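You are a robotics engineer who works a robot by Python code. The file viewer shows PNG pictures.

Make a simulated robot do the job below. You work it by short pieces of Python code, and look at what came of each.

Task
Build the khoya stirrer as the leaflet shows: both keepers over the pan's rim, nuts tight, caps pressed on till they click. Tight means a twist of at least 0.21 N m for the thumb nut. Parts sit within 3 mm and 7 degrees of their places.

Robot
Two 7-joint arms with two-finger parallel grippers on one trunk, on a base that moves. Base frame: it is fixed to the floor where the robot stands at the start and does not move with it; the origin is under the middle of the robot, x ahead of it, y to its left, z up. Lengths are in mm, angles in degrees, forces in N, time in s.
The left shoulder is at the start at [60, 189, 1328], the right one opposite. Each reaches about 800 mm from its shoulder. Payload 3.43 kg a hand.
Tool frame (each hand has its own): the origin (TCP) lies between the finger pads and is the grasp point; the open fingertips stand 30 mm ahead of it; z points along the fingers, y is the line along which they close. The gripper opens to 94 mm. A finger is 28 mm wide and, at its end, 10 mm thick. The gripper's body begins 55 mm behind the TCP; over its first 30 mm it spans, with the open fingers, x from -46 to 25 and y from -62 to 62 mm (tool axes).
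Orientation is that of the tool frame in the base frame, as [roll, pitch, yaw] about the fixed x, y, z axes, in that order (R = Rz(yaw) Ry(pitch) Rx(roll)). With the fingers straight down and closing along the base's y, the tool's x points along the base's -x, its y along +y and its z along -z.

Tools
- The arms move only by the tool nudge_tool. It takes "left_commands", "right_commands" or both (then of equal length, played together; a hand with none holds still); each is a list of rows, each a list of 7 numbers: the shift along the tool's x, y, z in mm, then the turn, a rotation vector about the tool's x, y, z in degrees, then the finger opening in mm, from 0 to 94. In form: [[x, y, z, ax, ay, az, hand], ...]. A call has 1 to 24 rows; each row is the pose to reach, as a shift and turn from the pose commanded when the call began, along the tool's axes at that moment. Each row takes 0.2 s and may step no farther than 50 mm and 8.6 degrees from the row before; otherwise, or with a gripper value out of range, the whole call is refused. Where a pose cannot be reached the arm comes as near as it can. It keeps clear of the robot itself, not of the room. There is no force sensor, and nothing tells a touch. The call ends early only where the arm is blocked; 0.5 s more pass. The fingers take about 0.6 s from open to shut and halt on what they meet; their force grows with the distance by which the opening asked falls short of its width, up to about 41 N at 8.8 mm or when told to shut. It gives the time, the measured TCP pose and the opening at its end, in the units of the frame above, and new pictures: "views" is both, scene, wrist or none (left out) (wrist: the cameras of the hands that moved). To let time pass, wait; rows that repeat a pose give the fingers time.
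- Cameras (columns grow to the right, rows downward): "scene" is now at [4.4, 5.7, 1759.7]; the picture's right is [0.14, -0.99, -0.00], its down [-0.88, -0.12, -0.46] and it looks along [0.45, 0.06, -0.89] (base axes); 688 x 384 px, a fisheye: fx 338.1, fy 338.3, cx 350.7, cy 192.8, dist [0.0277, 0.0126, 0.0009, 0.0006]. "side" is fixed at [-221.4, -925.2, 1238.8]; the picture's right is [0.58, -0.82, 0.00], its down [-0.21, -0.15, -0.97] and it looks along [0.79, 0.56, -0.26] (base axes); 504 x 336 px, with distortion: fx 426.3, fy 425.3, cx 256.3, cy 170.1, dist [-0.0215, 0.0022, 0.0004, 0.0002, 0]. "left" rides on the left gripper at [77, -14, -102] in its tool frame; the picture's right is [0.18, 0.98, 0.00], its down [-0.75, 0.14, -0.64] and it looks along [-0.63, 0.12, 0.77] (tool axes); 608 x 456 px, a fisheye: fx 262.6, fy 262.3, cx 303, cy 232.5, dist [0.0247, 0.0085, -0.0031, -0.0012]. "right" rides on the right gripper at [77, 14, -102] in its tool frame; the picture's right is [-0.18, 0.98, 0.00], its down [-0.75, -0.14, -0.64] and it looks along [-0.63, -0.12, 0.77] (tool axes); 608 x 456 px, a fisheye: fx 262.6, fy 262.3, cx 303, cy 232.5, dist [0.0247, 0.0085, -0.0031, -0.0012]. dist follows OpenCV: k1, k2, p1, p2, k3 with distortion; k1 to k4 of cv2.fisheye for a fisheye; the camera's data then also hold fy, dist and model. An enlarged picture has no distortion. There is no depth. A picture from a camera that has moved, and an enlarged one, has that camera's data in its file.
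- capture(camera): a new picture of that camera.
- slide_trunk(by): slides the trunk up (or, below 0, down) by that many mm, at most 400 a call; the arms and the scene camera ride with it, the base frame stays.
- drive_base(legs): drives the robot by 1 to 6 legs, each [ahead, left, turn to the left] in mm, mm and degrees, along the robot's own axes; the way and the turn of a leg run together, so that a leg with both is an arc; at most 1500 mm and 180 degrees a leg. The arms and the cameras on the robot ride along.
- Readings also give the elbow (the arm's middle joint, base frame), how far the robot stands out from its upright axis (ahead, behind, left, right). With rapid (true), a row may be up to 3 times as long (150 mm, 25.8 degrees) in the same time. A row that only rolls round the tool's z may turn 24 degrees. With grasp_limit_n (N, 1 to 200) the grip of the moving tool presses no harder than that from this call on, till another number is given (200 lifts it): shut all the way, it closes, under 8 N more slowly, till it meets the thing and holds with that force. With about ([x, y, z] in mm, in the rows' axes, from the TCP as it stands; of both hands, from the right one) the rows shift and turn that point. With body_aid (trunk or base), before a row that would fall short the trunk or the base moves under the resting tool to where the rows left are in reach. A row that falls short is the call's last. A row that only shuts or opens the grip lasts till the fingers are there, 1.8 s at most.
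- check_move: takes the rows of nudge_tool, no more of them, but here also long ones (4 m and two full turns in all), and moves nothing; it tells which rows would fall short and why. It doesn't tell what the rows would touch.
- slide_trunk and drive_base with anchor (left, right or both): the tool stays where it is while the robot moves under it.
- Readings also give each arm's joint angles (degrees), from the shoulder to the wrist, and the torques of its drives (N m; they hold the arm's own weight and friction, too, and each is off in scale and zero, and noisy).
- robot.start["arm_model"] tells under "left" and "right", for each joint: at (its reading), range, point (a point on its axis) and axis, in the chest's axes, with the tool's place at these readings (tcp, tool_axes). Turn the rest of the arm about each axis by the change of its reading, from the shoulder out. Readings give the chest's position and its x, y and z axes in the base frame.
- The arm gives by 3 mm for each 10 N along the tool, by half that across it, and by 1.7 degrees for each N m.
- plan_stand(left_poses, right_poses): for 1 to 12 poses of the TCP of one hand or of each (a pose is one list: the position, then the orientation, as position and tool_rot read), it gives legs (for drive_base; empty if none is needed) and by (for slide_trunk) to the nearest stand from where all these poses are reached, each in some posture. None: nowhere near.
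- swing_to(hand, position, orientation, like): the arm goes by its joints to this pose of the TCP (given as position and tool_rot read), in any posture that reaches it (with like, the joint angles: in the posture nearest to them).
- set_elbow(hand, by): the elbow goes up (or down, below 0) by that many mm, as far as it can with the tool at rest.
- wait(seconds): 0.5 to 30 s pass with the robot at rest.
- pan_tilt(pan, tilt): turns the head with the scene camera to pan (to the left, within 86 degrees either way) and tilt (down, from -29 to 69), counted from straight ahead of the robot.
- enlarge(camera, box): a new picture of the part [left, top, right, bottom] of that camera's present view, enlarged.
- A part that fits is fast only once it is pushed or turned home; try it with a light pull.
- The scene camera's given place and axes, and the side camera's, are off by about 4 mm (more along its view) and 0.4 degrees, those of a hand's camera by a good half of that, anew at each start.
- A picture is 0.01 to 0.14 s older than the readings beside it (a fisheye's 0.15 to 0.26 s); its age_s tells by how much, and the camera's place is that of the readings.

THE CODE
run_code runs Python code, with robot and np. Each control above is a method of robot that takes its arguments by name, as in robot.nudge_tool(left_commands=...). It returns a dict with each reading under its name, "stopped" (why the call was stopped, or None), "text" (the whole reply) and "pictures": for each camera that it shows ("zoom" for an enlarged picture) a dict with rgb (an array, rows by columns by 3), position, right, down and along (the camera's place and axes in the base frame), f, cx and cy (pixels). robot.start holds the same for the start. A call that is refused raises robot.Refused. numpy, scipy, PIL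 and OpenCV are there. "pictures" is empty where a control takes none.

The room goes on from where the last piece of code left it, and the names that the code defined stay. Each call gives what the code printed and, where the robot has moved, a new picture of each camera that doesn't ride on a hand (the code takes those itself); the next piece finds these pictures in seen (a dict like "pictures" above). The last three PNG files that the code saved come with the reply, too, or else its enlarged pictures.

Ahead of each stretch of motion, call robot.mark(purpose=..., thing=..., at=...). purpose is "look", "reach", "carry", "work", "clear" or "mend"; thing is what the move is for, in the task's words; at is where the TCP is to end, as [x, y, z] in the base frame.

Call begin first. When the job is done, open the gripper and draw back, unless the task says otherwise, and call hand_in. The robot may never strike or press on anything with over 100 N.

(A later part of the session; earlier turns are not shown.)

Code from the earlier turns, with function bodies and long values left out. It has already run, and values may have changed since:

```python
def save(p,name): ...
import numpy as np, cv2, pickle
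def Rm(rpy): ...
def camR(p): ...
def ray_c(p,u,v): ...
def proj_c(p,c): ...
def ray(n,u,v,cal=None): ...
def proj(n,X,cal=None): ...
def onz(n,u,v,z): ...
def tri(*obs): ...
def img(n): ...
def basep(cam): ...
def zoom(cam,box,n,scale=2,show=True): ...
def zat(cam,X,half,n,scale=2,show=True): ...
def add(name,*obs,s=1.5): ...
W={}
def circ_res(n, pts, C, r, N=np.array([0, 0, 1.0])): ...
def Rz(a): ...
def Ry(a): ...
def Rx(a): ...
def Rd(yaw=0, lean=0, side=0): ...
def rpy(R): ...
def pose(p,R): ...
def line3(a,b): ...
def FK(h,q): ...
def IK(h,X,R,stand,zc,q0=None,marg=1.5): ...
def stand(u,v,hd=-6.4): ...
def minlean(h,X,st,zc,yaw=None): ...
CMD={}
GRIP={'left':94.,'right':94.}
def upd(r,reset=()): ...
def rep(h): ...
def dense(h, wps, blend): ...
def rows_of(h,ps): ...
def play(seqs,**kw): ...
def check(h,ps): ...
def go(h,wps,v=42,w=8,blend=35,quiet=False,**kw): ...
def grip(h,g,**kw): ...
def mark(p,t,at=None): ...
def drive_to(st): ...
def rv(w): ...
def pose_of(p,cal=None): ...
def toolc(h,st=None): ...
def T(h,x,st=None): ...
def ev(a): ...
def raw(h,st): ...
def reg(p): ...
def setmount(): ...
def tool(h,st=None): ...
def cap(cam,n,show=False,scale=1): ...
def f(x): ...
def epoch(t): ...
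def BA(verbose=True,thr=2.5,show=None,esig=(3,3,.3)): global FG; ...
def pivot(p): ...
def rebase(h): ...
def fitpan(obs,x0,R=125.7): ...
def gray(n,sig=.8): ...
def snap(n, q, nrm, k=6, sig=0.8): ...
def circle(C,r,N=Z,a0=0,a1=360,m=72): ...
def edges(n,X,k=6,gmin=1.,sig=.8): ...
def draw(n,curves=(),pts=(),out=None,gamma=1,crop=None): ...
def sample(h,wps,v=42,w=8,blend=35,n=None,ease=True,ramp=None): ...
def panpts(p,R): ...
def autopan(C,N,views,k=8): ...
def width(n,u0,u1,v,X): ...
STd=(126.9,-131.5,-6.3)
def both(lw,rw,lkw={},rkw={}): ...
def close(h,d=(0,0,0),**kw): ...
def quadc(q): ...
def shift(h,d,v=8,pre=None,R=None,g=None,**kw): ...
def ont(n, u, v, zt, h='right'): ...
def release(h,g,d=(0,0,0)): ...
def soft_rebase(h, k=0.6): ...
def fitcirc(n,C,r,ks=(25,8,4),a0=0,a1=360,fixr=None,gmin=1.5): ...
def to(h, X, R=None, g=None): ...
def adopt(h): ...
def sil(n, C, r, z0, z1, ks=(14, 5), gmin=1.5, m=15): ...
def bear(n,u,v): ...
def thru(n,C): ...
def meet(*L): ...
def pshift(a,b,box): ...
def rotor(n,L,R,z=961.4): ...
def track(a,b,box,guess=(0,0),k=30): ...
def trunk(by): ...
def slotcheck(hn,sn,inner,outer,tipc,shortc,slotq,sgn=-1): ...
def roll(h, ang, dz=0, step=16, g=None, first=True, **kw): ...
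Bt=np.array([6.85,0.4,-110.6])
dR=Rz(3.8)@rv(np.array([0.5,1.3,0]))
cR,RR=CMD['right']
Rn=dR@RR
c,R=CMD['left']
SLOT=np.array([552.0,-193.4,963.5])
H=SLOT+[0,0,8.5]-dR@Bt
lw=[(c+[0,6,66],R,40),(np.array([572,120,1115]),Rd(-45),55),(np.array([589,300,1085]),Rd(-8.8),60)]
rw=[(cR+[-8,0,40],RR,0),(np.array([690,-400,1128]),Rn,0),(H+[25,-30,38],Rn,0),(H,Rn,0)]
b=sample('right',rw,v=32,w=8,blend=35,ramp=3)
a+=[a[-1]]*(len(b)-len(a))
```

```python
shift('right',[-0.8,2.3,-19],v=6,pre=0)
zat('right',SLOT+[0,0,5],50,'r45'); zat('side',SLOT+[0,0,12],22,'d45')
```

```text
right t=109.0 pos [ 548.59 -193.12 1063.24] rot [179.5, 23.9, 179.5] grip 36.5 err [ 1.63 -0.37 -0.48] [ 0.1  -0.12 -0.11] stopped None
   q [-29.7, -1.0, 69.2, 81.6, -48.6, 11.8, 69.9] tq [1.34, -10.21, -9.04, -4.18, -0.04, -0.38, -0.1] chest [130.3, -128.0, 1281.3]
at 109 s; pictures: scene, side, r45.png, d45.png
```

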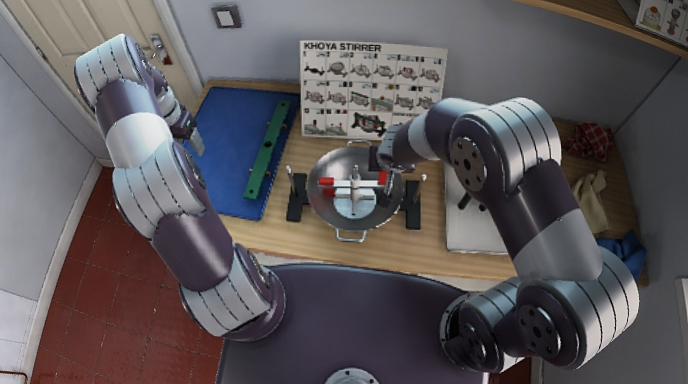

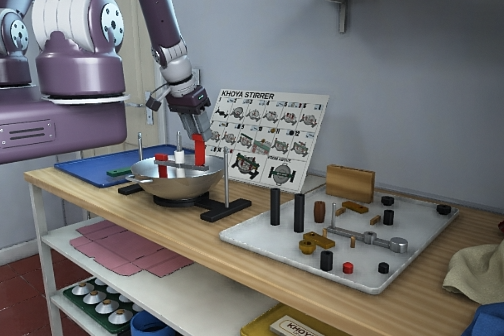

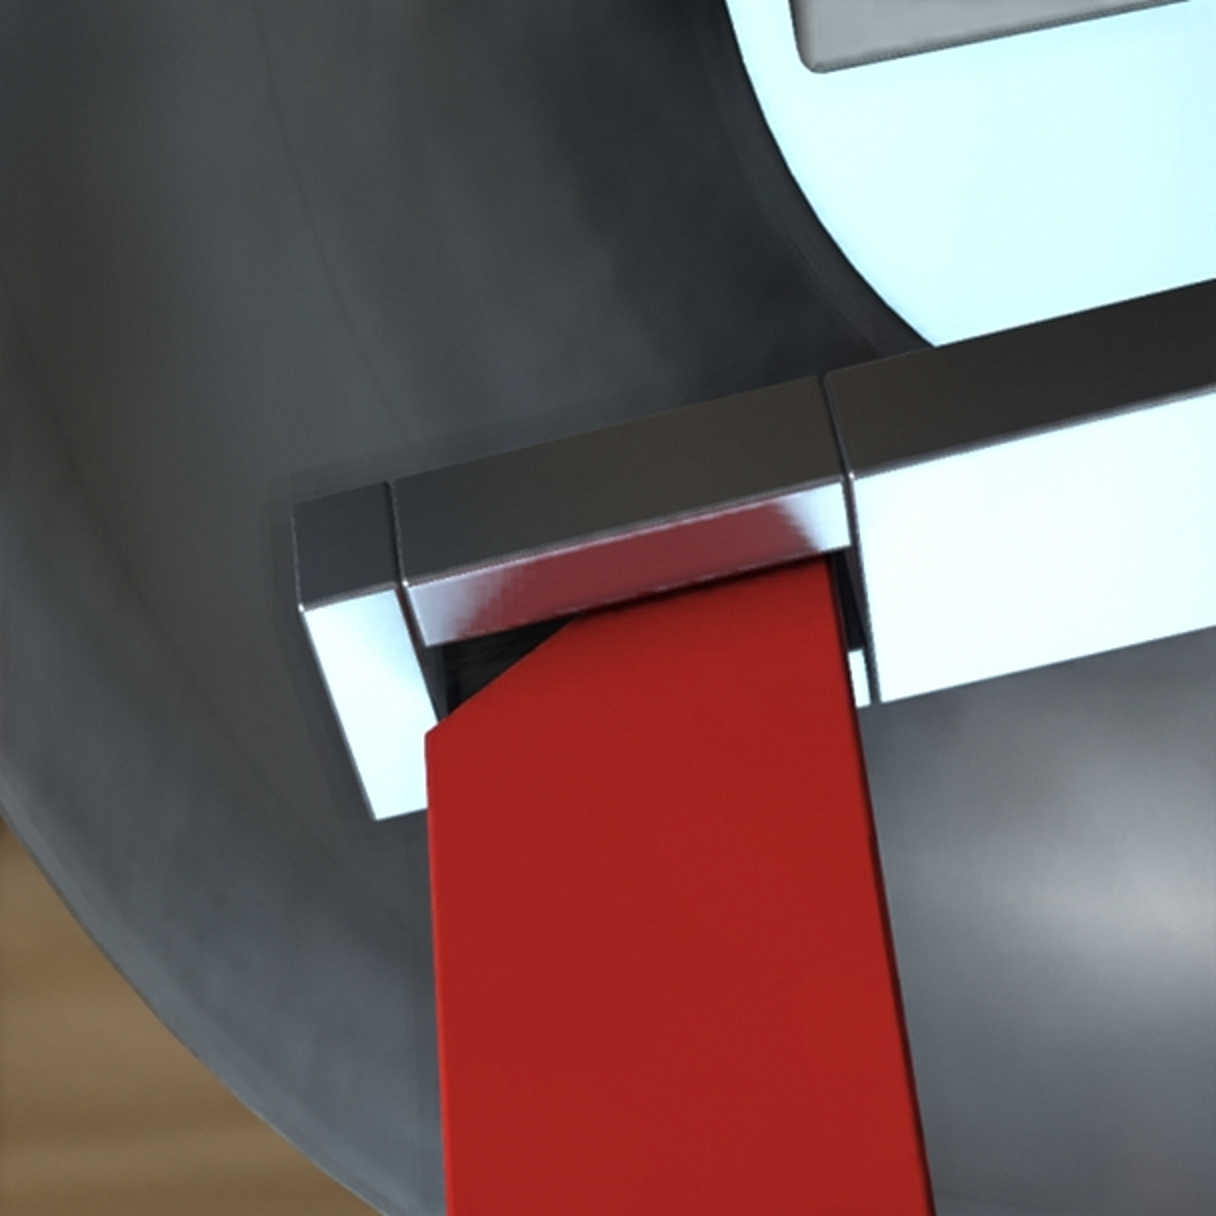

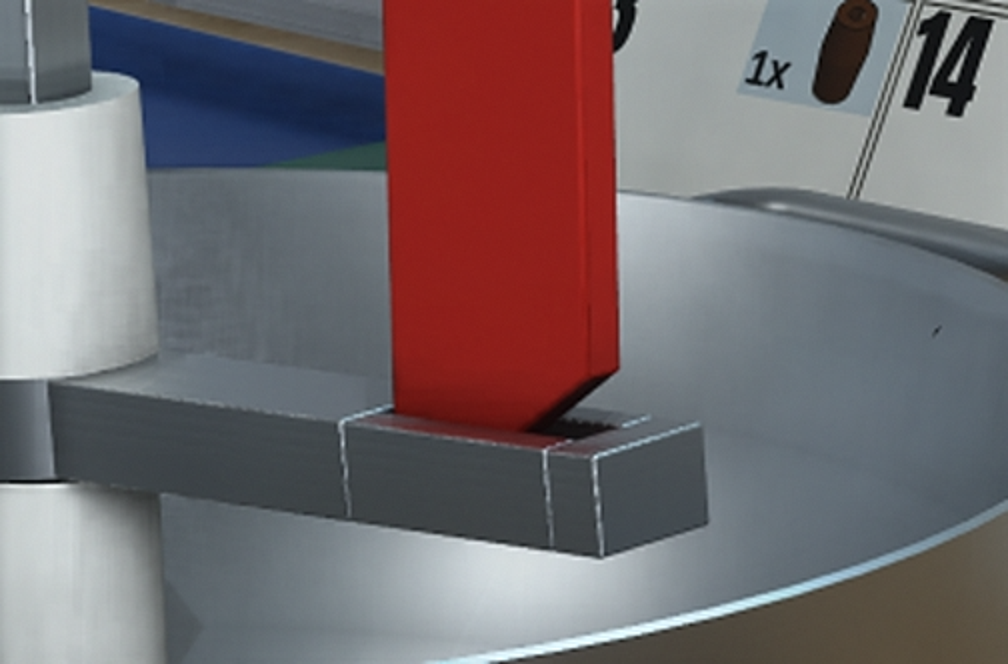

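```python
shift('right',[-0.7,0.9,-58],v=11,pre=-3)
zat('right',SLOT+[0,0,5],60,'r46'); zat('side',[551,-150,985],40,'d46')
```

```text
right t=110.7 pos [ 549.47 -192.01 1005.68] rot [179.5, 23.8, 179.4] grip 36.5 err [ 3.21 -0.16 -0.03] [ 0.06 -0.19 -0.08] stopped None
   q [-29.9, 1.9, 84.8, 64.9, -56.0, 10.7, 77.6] tq [1.38, -11.57, -8.56, -4.05, -0.2, -0.36, -0.04] chest [130.4, -128.0, 1281.3]
at 111 s; pictures: scene, side, r46.png, d46.png
```

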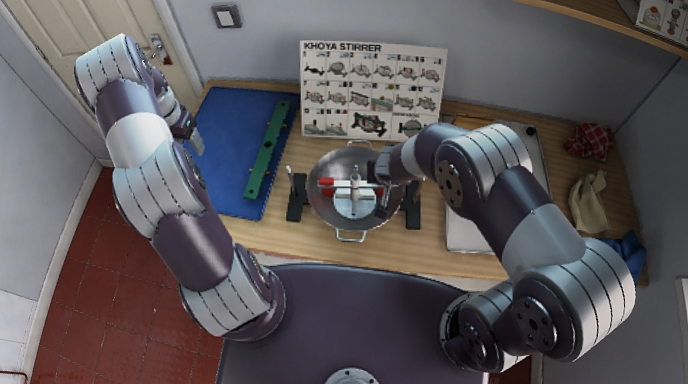

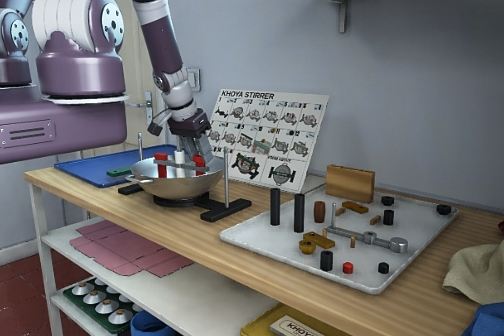

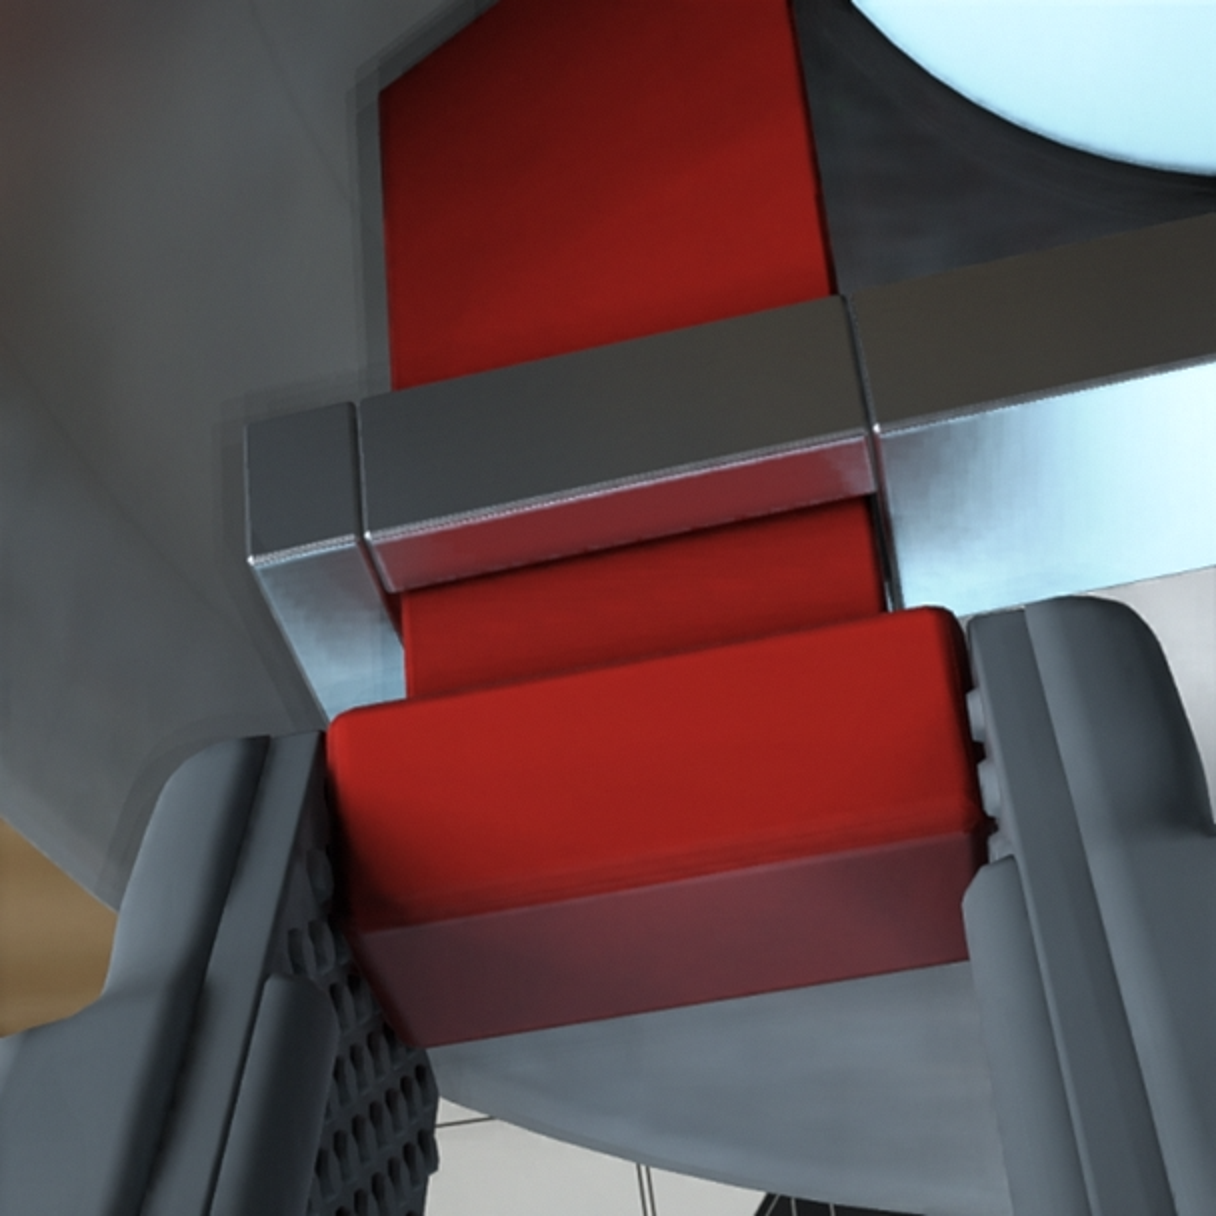

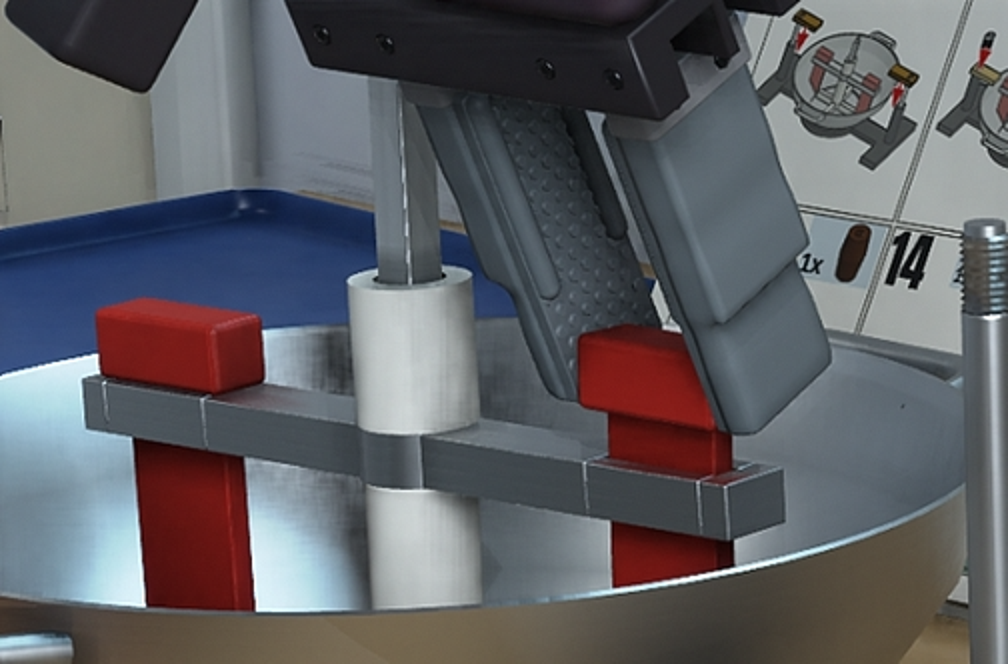

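```python
shift('right',[0,0,-9],v=5)
zat('side',[551,-150,985],40,'d47')
LS=np.array([557.3,42.3,1026.0]); RS=np.array([543.05,-286.9,1026.2])
for lean in (0,8,12,15,20):
  for yaw in (-40,-20,-5,10):
    R=Rd(yaw,lean); out=[]
    for zt in (1110,1040,945):
        X=np.r_[LS[:2],zt]-30*R[:,2]; e,q=IK('right',X,R,STd,1281); out.append(round(float(e),1))
    print(lean,yaw,out,np.round(q))
```

```text
right t=111.7 pos [ 548.32 -192.58  997.6 ] rot [179.5, 23.8, 179.5] grip 36.5 err [ 2.06 -0.73  0.88] [ 0.03 -0.25 -0.15] stopped None
   q [-29.9, 2.5, 87.3, 62.1, -57.1, 10.6, 78.7] tq [1.36, -11.44, -8.41, -4.15, -0.18, -0.31, 0.02] chest [130.4, -128.0, 1281.3]
0 -40 [17.3, 1.2, 0.0] [-49.  82. -17.  68.   0.  47.  83.]
0 -20 [17.3, 1.2, 0.0] [-49.  69.  12.  51.   0.  49.  63.]
0 -5 [17.3, 1.2, 0.0] [-49.  75.  -2.  61.   0.  47.  48.]
0 10 [17.3, 1.2, 0.0] [-49.  70.   8.  54.   0.  48.  33.]
8 -40 [15.2, 0.0, 0.0] [-53.  70.   7.  56. -11.  47.  94.]
8 -20 [5.1, 0.0, 0.0] [-53.  70.   3.  64. -11.  41.  74.]
8 -5 [0.0, 0.0, 0.0] [-52.  68.   4.  66. -10.  37.  59.]
8 10 [0.0, 0.0, 0.0] [-51.  64.  12.  63.  -8.  35.  41.]
12 -40 [15.3, 0.0, 0.0] [-55.  67.  15.  50. -16.  49.  99.]
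12 -20 [0.1, 0.0, 0.0] [-54.  73.  -5.  71. -18.  38.  82.]
12 -5 [0.0, 0.0, 0.0] [-53.  71.  -5.  75. -18.  32.  67.]
12 10 [0.0, 0.0, 0.0] [-52.  62.  12.  68. -14.  29.  48.]
15 -40 [15.9, 0.4, 0.0] [-56.  69.  11.  53. -20.  49. 103.]
15 -20 [0.0, 1.2, 0.0] [-55.  59.  28.  48. -21.  41.  85.]
15 -5 [0.0, 0.0, 0.0] [-55.  61.  15.  65. -23.  32.  72.]
15 10 [0.0, 0.0, 0.0] [-53.  60.  15.  69. -21.  25.  55.]
20 -40 [18.0, 2.9, 0.0] [-58.  66.  24.  41. -25.  53. 108.]
20 -20 [0.0, 0.0, 0.0] [-57.  70.   1.  71. -33.  36.  98.]
20 -5 [0.0, 0.0, 0.0] [-56.  63.  10.  73. -37.  28.  87.]
20 10 [0.0, 0.0, 0.0] [-55.  57.  18.  72. -37.  21.  72.]
at 112 s; pictures: scene, side, d47.png
```

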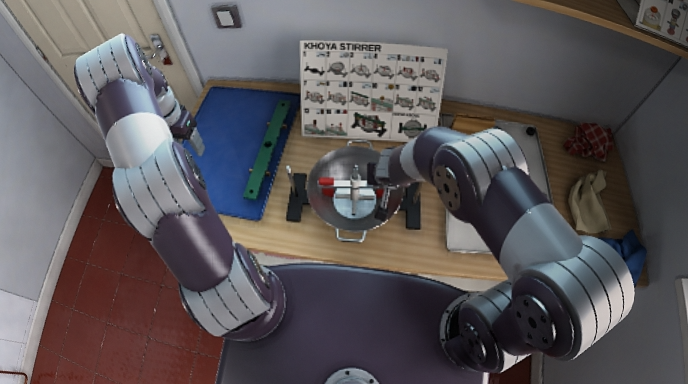

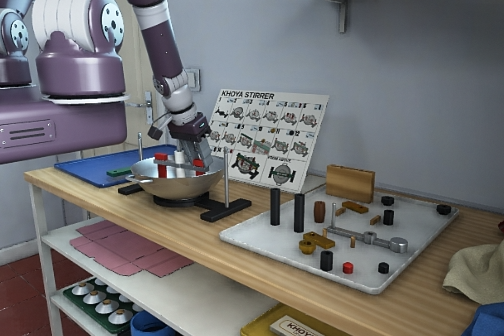

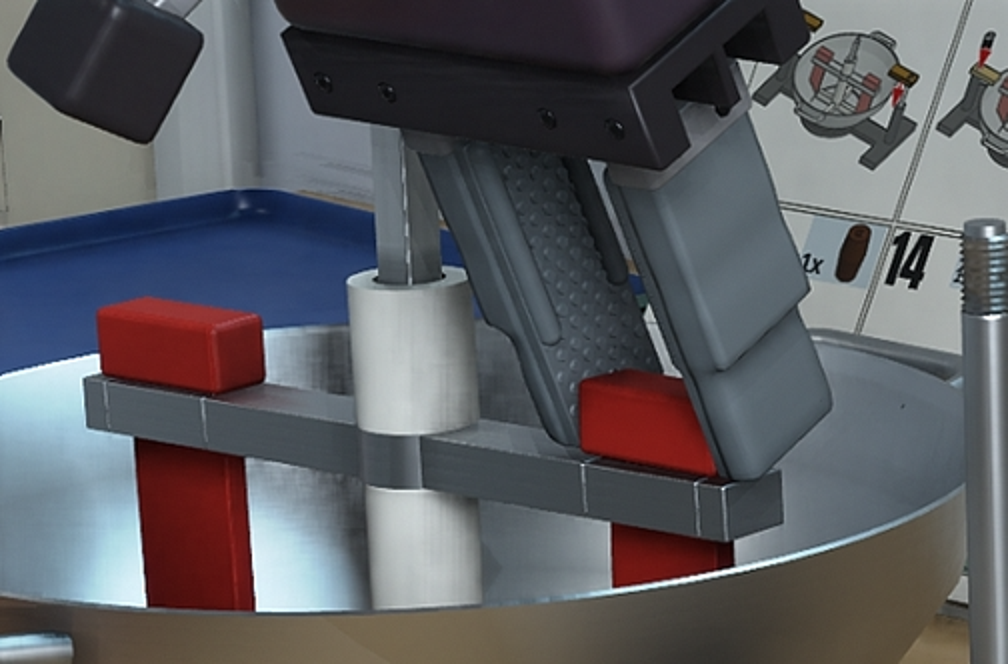

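```python
print({k:np.round(v,1) for k,v in W.items()})
zat('side',[570,-560,900],85,'d48',show=False)
draw('d48',[circle(W[k],11) for k in ('slv1','slv2')],[W[k] for k in W if k in('k1','k2','sp1','sp2','bush','nut1','nut2','grip')])
```

```text
{'studL': array([ 557.3,   42.4, 1026.1]), 'studR': array([ 543.1, -286.9, 1026.3]), 'br_c': array([720.4, 146. , 892. ]), 'br_n': array([557.7, 170.7, 892.2]), 'bush': array([ 455. , -559.9,  883.9]), 'sp1': array([ 417.5, -619.1,  894.9]), 'slv1': array([ 540.7, -429.5,  946.9]), 'slv2': array([ 536.2, -494.1,  946.8]), 'white': array([ 501.7, -399.3,  894.8]), 'crank': array([ 570.7, -641.9,  881.3]), 'crankpin': array([ 574.3, -557.3,  929.2]), 'grip': array([ 611.3, -505.1,  909.5]), 'nut1': array([ 812.2, -594.8,  883.1]), 'nut2': array([ 826.5, -727.4,  882.6]), 'sp2': array([ 689. , -640.1,  893.7]), 'k1': array([ 514.8, -538.9,  873.8]), 'k2': array([ 728.5, -558. ,  873.7]), 'arm': array([ 691.8, -433. ,  875.9]), 'sh0': array([ 577.7,  280.7, 1031.2]), 'hub0': array([577.2, 280.8, 935.5]), 'sh1': array([ 641.7,  344.7, 1031.1]), 'hub11': array([ 555.5, -124.3,  963.2]), 'tip': array([ 551.3, -121.2, 1045.3]), 'armhole': array([37.7, -0.2, 22. ]), 'tip2': array([ 551.9, -121. , 1045.3])}
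at 112 s; pictures: d48.png
```

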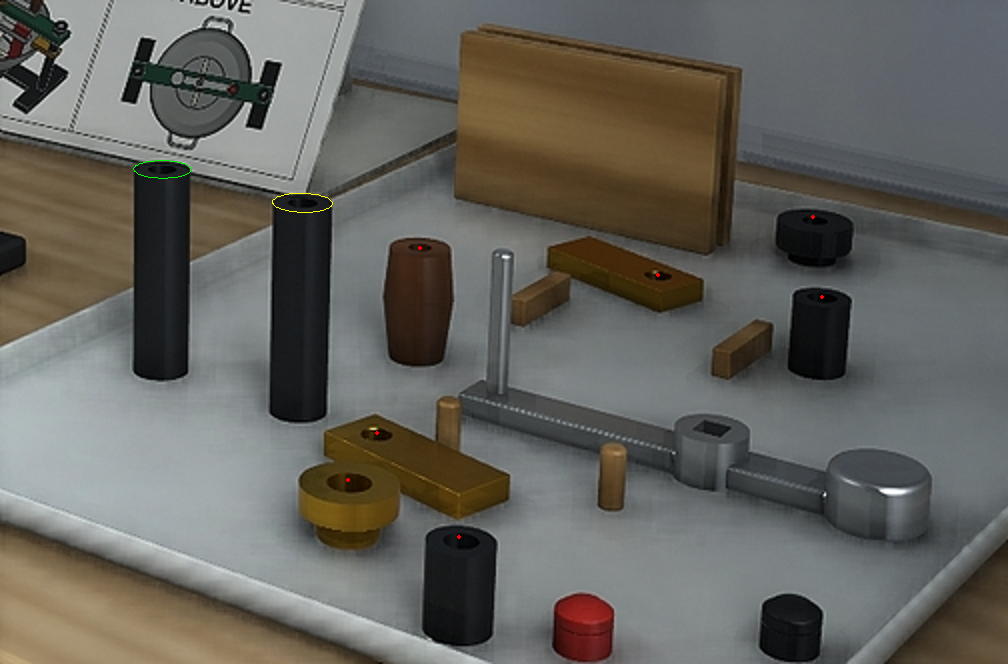

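```python
soft_rebase('right',.7)
c,R=CMD['right']
mark('clear','scraper',c+[0,0,70])
release('right',48)
Rs1=Rd(-30)
G=np.array([540.2,-429.5,947.4-14+30])
wps=[(c+[-4,-3,45],R,48),(np.array([543,-235,1085]),Rd(-8,16),46),(np.array([540,-350,1082]),Rd(-24,4),42),(G+[0,3,62],Rs1,40),(G,Rs1,40)]
ps=sample('right',wps,v=36,w=8,blend=25,ramp=3); print(len(ps),check('right',ps)['text'])
for p in ps: print(np.round(p[0]+30*p[1][:,2]),end=' ')
mark('reach','long sleeve',G)
play({'right':ps}); rep('right')
zat('scene',[550,-121.5,975],48,'s49'); zat('right',W['slv1']-[0,0,15],75,'r49'); zat('side',W['slv1']-[0,0,20],45,'d49')
```

```text
14 every row is in reach
[ 560. -193.  975.] [ 558. -194.  992.] [ 556. -202. 1018.] [ 553. -224. 1043.] [ 550. -254. 1055.] [ 547. -287. 1054.] [ 544. -321. 1053.] [ 542. -353. 1047.] [ 541. -381. 1030.] [ 541. -407. 1010.] [ 540. -426.  983.] [ 540. -428.  956.] [ 540. -429.  939.] [ 540. -430.  933.] right t=115.6 pos [ 539.36 -429.44  960.78] rot [-179.8, -0.3, 150.2] grip 40.2 err [-0.84  0.06 -2.62] [0.02 0.28 0.24] stopped None
   q [9.5, 41.4, 33.3, 86.5, -0.1, 19.0, 13.9] tq [0.79, -14.99, -7.48, -2.79, -0.08, -0.14, -0.04] chest [130.9, -128.2, 1284.2]
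at 116 s; pictures: scene, side, s49.png, r49.png, d49.png
```

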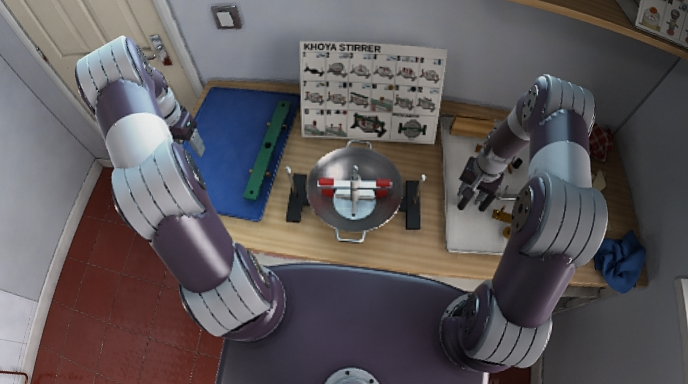

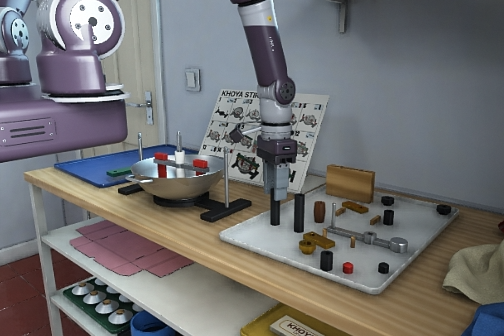

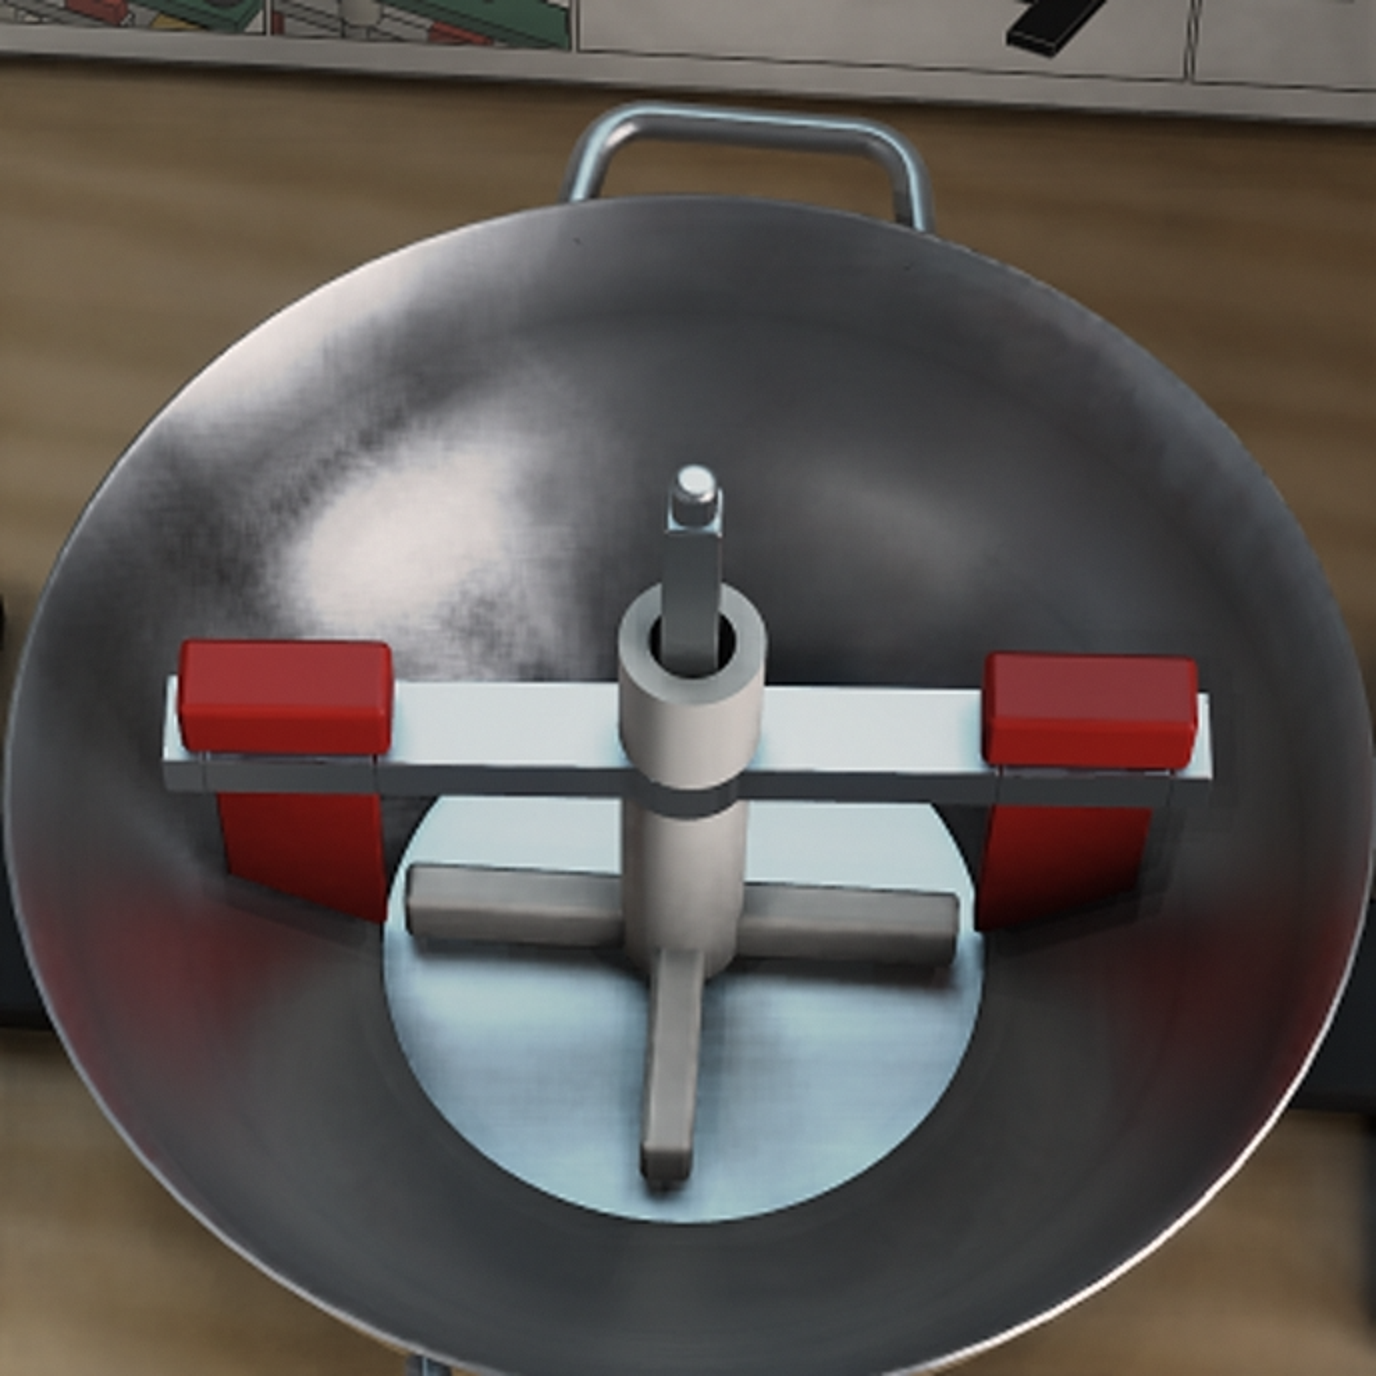

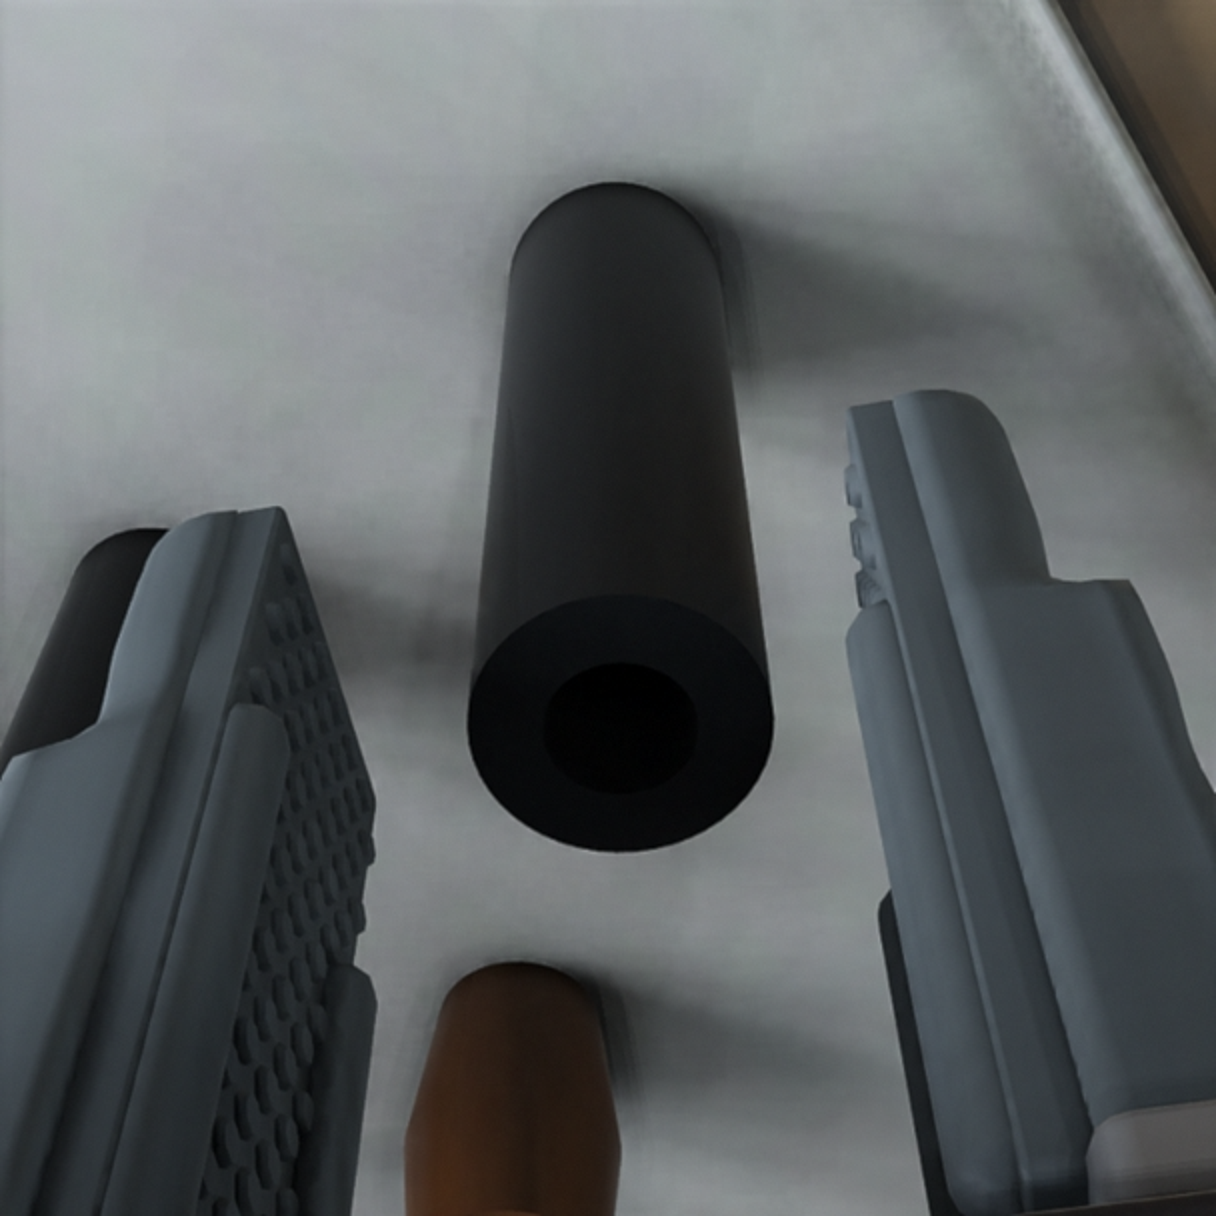

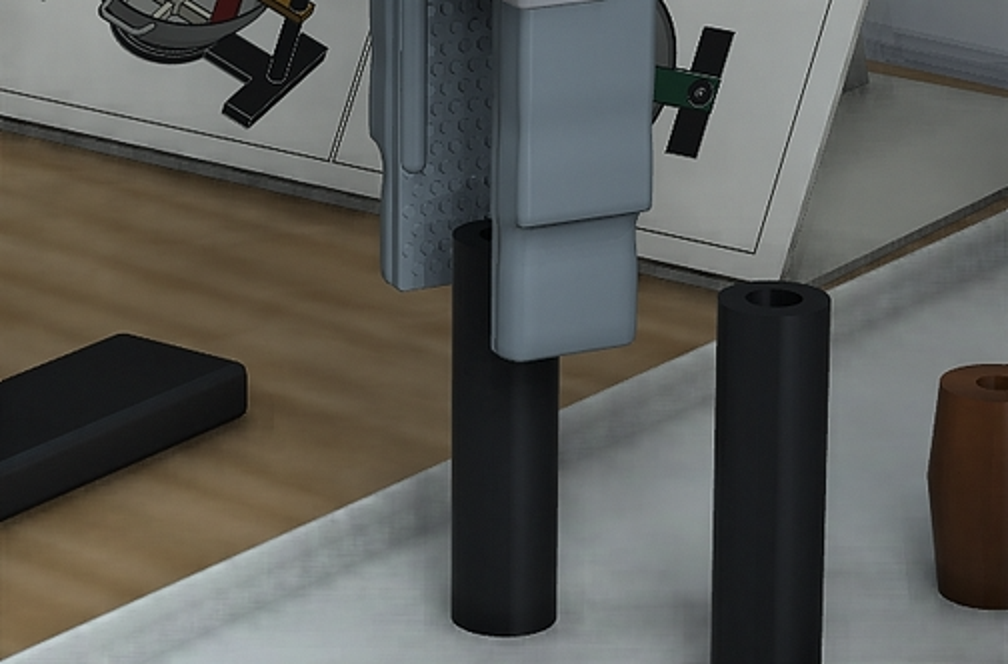

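```python
def intool(h,X): 
    o,R=toolc(h); return R.T@(np.array(X)-o)
C,r,ne,m=fitcirc('r49',onz('r49',620,724,947.4),11,ks=(14,6,3)); print(C,r,ne,m,intool('right',C))
Cb,rb,ne,m=fitcirc('r49',[C[0],C[1],864.7],11,ks=(14,6,3),a0=80,a1=220); print(Cb,rb,ne,m,intool('right',Cb))
Ci,ri,ne,m=fitcirc('r49',C,5.5,ks=(8,4),gmin=.3); print(Ci,ri,ne,m)
l1=sil('r49',C,11,880,940); l2=sil('d49',C,11,870,915); M=meet(l1,l2); print(M,intool('right',np.r_[M[:2],947.4]))
for p in [(14,20,30),(14,-20,30),(-14,20,30),(-14,-20,30)]: print(p,proj('d49',T('right',p)),proj('r49',T('right',p)))
```

```text
[ 539.73 -427.49  947.4 ] 10.694217746799772 71 0.03748255014543275 [ 0.59  1.91 13.38]
[ 540.55 -427.88  864.7 ] 10.868745906468567 72 0.013046208148607824 [-0.68  2.15 96.08]
[ 539.75 -427.5   947.4 ] 5.4482297491524045 72 0.25130445892816994
  sil r49 r 10.68 mad [0.02 0.04] 29
  sil d49 r 10.87 mad [0.   0.05] 30
[ 541.5  -428.81    0.  ] [-1.6   1.63 13.37]
(14, 20, 30) [396.46 292.36] [835.45 403.3 ]
(14, -20, 30) [484.63 349.76] [290.78 498.41]
(-14, 20, 30) [517.77 274.32] [871.95 728.38]
(-14, -20, 30) [609.4  330.36] [386.39 803.5 ]
at 116 s; pictures: none, as the robot has not moved
```

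```python
def grab(h,dt,gmid,dz=0,**kw):
    c,R=CMD[h]; c2=c+R@np.array([dt[0],dt[1],0.])*[1,1,0]+[0,0,dz]; g=GRIP[h]
    play({h:[(c2,R,(g+gmid)/2),(c2,R,gmid),(c2,R,0)]},**kw); rep(h)
grab('right',(-0.7,1.8),30,dz=1.5)
zat('right',W['slv1']-[0,0,15],75,'r50'); zat('side',W['slv1']-[0,0,20],45,'d50')
o,R=toolc('right')
C,r,ne,m=fitcirc('r50',T('right',[0,0,16.5]),10.87,ks=(14,6,3)); print(C,r,ne,m,intool('right',C))
Cb,rb,ne,m=fitcirc('r50',[C[0],C[1],864.7],11,ks=(14,6,3),a0=80,a1=220); print(Cb,rb,ne,m,intool('right',Cb))
```

```text
right t=116.5 pos [ 541.08 -427.84  961.96] rot [-179.7, -0.3, 150.1] grip 19.6 err [-0.63  0.45 -2.94] [-0.11  0.41  0.18] stopped None
   q [9.2, 41.3, 33.1, 86.5, -0.4, 19.4, 14.6] tq [1.1, -15.22, -7.68, -3.02, -0.01, -0.14, -0.05] chest [131.0, -128.0, 1284.2]
[ 541.52 -428.57  945.46] 10.959560848582203 51 0.266634761142319 [-0.83 -0.33 16.5 ]
[ 541.18 -427.53  864.7 ] 10.992053049372833 72 0.07444722140313248 [-0.45  0.83 97.26]
at 117 s; pictures: scene, side, r50.png, d50.png
```

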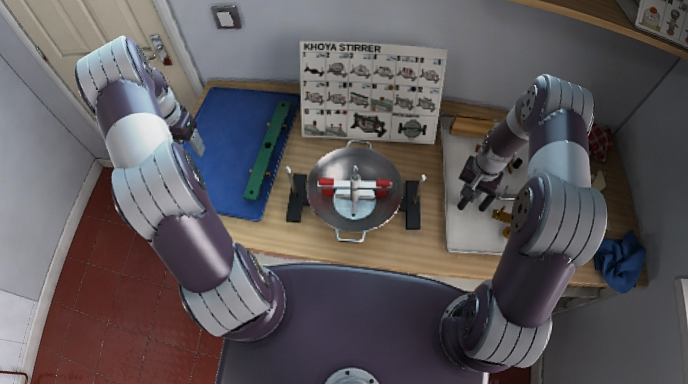

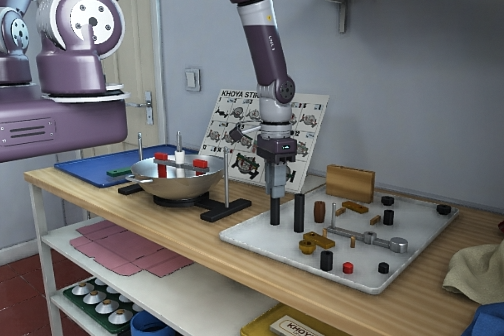

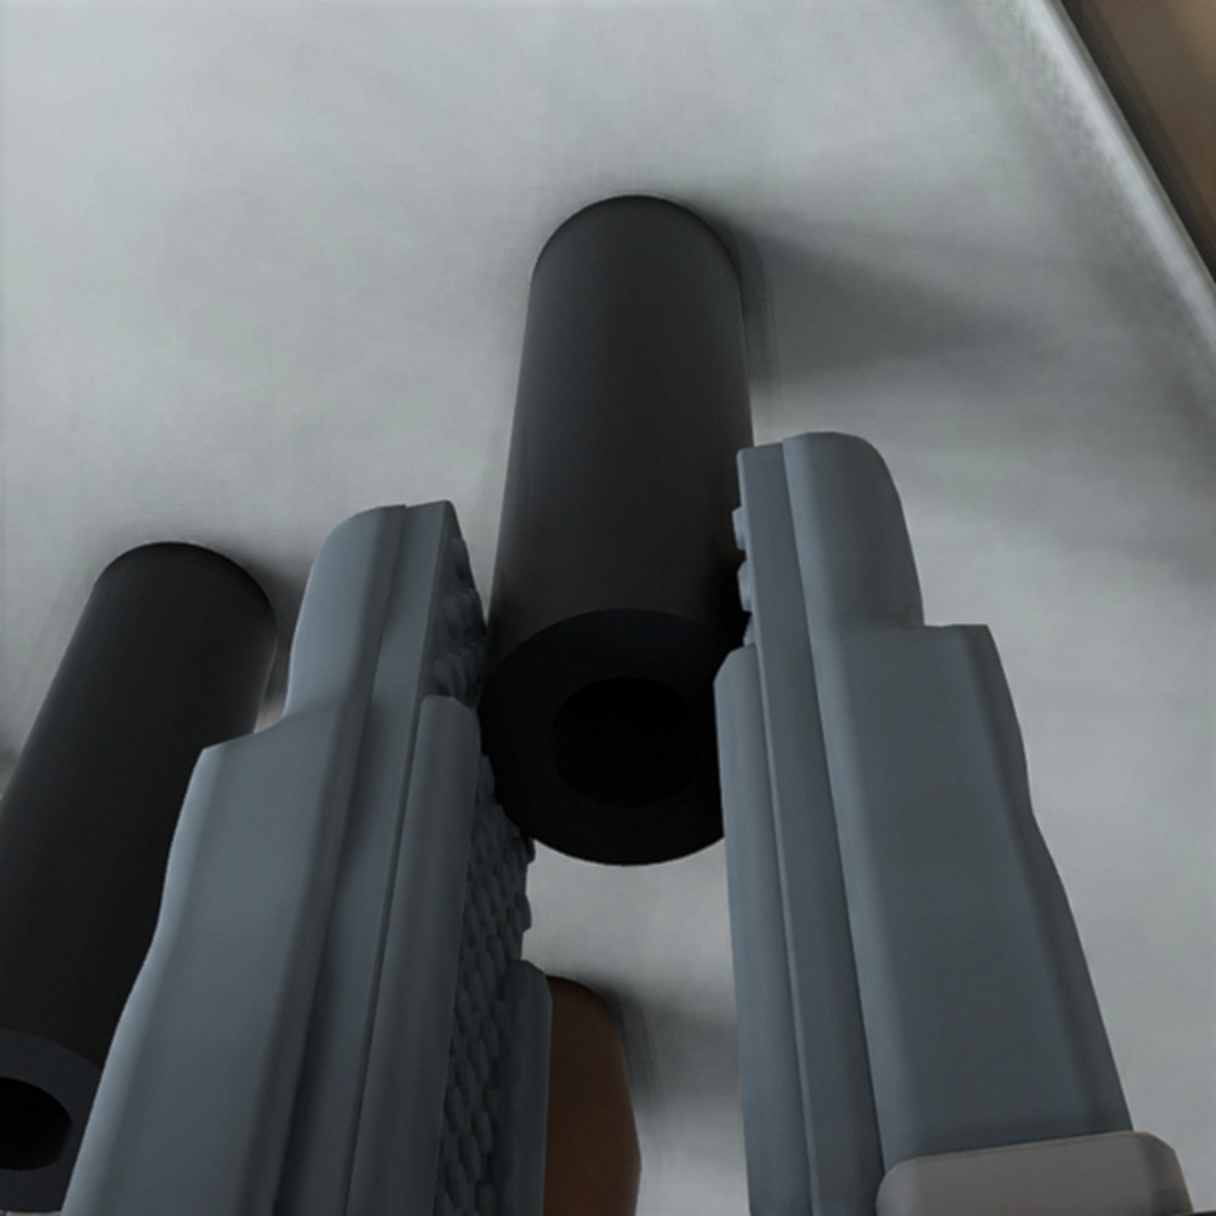

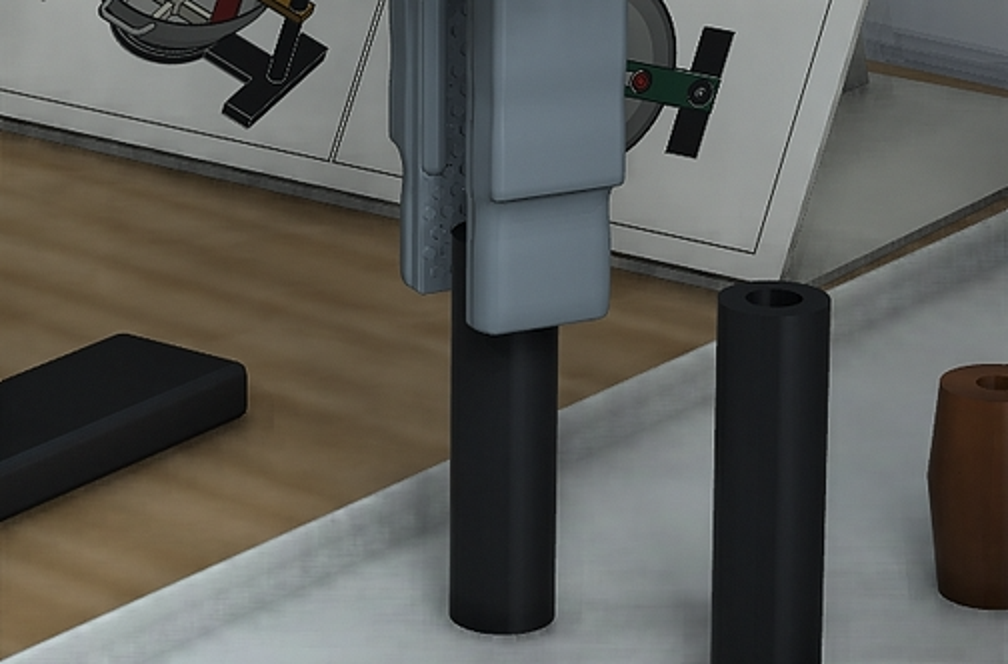

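```python
soft_rebase('right',.8)
c,R=CMD['right']
H=np.r_[RS[:2],1026.2+8]-R@np.array([-0.5,0.6,97.3]); print(c,H)
wps=[(c+[0,2,60],R,0),(H+[0,-75,6],R,0),(H+[0,-12,8],R,0),(H,R,0)]
ps=sample('right',wps,v=32,blend=25,ramp=3); print(len(ps),check('right',ps)['text'])
for p in ps: print(np.round(p[0]+97*p[1][:,2]),end=' ')
mark('carry','long sleeve',H)
play({'right':ps}); rep('right')
zat('right',RS+[0,0,10],60,'r51'); zat('side',RS+[0,0,25],40,'d51')
```

```text
[ 541.24 -428.17  962.37] [ 542.88 -287.02 1131.5 ]
12 every row is in reach
[ 541. -428.  870.] [ 541. -428.  885.] [ 541. -426.  909.] [ 541. -419.  938.] [ 541. -405.  963.] [ 542. -391.  989.] [ 542. -377. 1015.] [ 542. -358. 1036.] [ 542. -329. 1042.] [ 542. -305. 1042.] [ 542. -291. 1037.] [ 542. -287. 1035.] right t=119.2 pos [ 543.67 -287.87 1131.96] rot [-180.0, -0.3, 150.2] grip 19.5 err [ 0.79 -0.85  0.45] [ 0.26 -0.16 -0.  ] stopped None
   q [-11.6, 17.5, 25.5, 98.6, 0.4, 38.5, 34.7] tq [1.61, -13.12, -7.76, -3.85, 0.08, -0.22, -0.07] chest [131.8, -129.0, 1283.9]
at 119 s; pictures: scene, side, r51.png, d51.png
```

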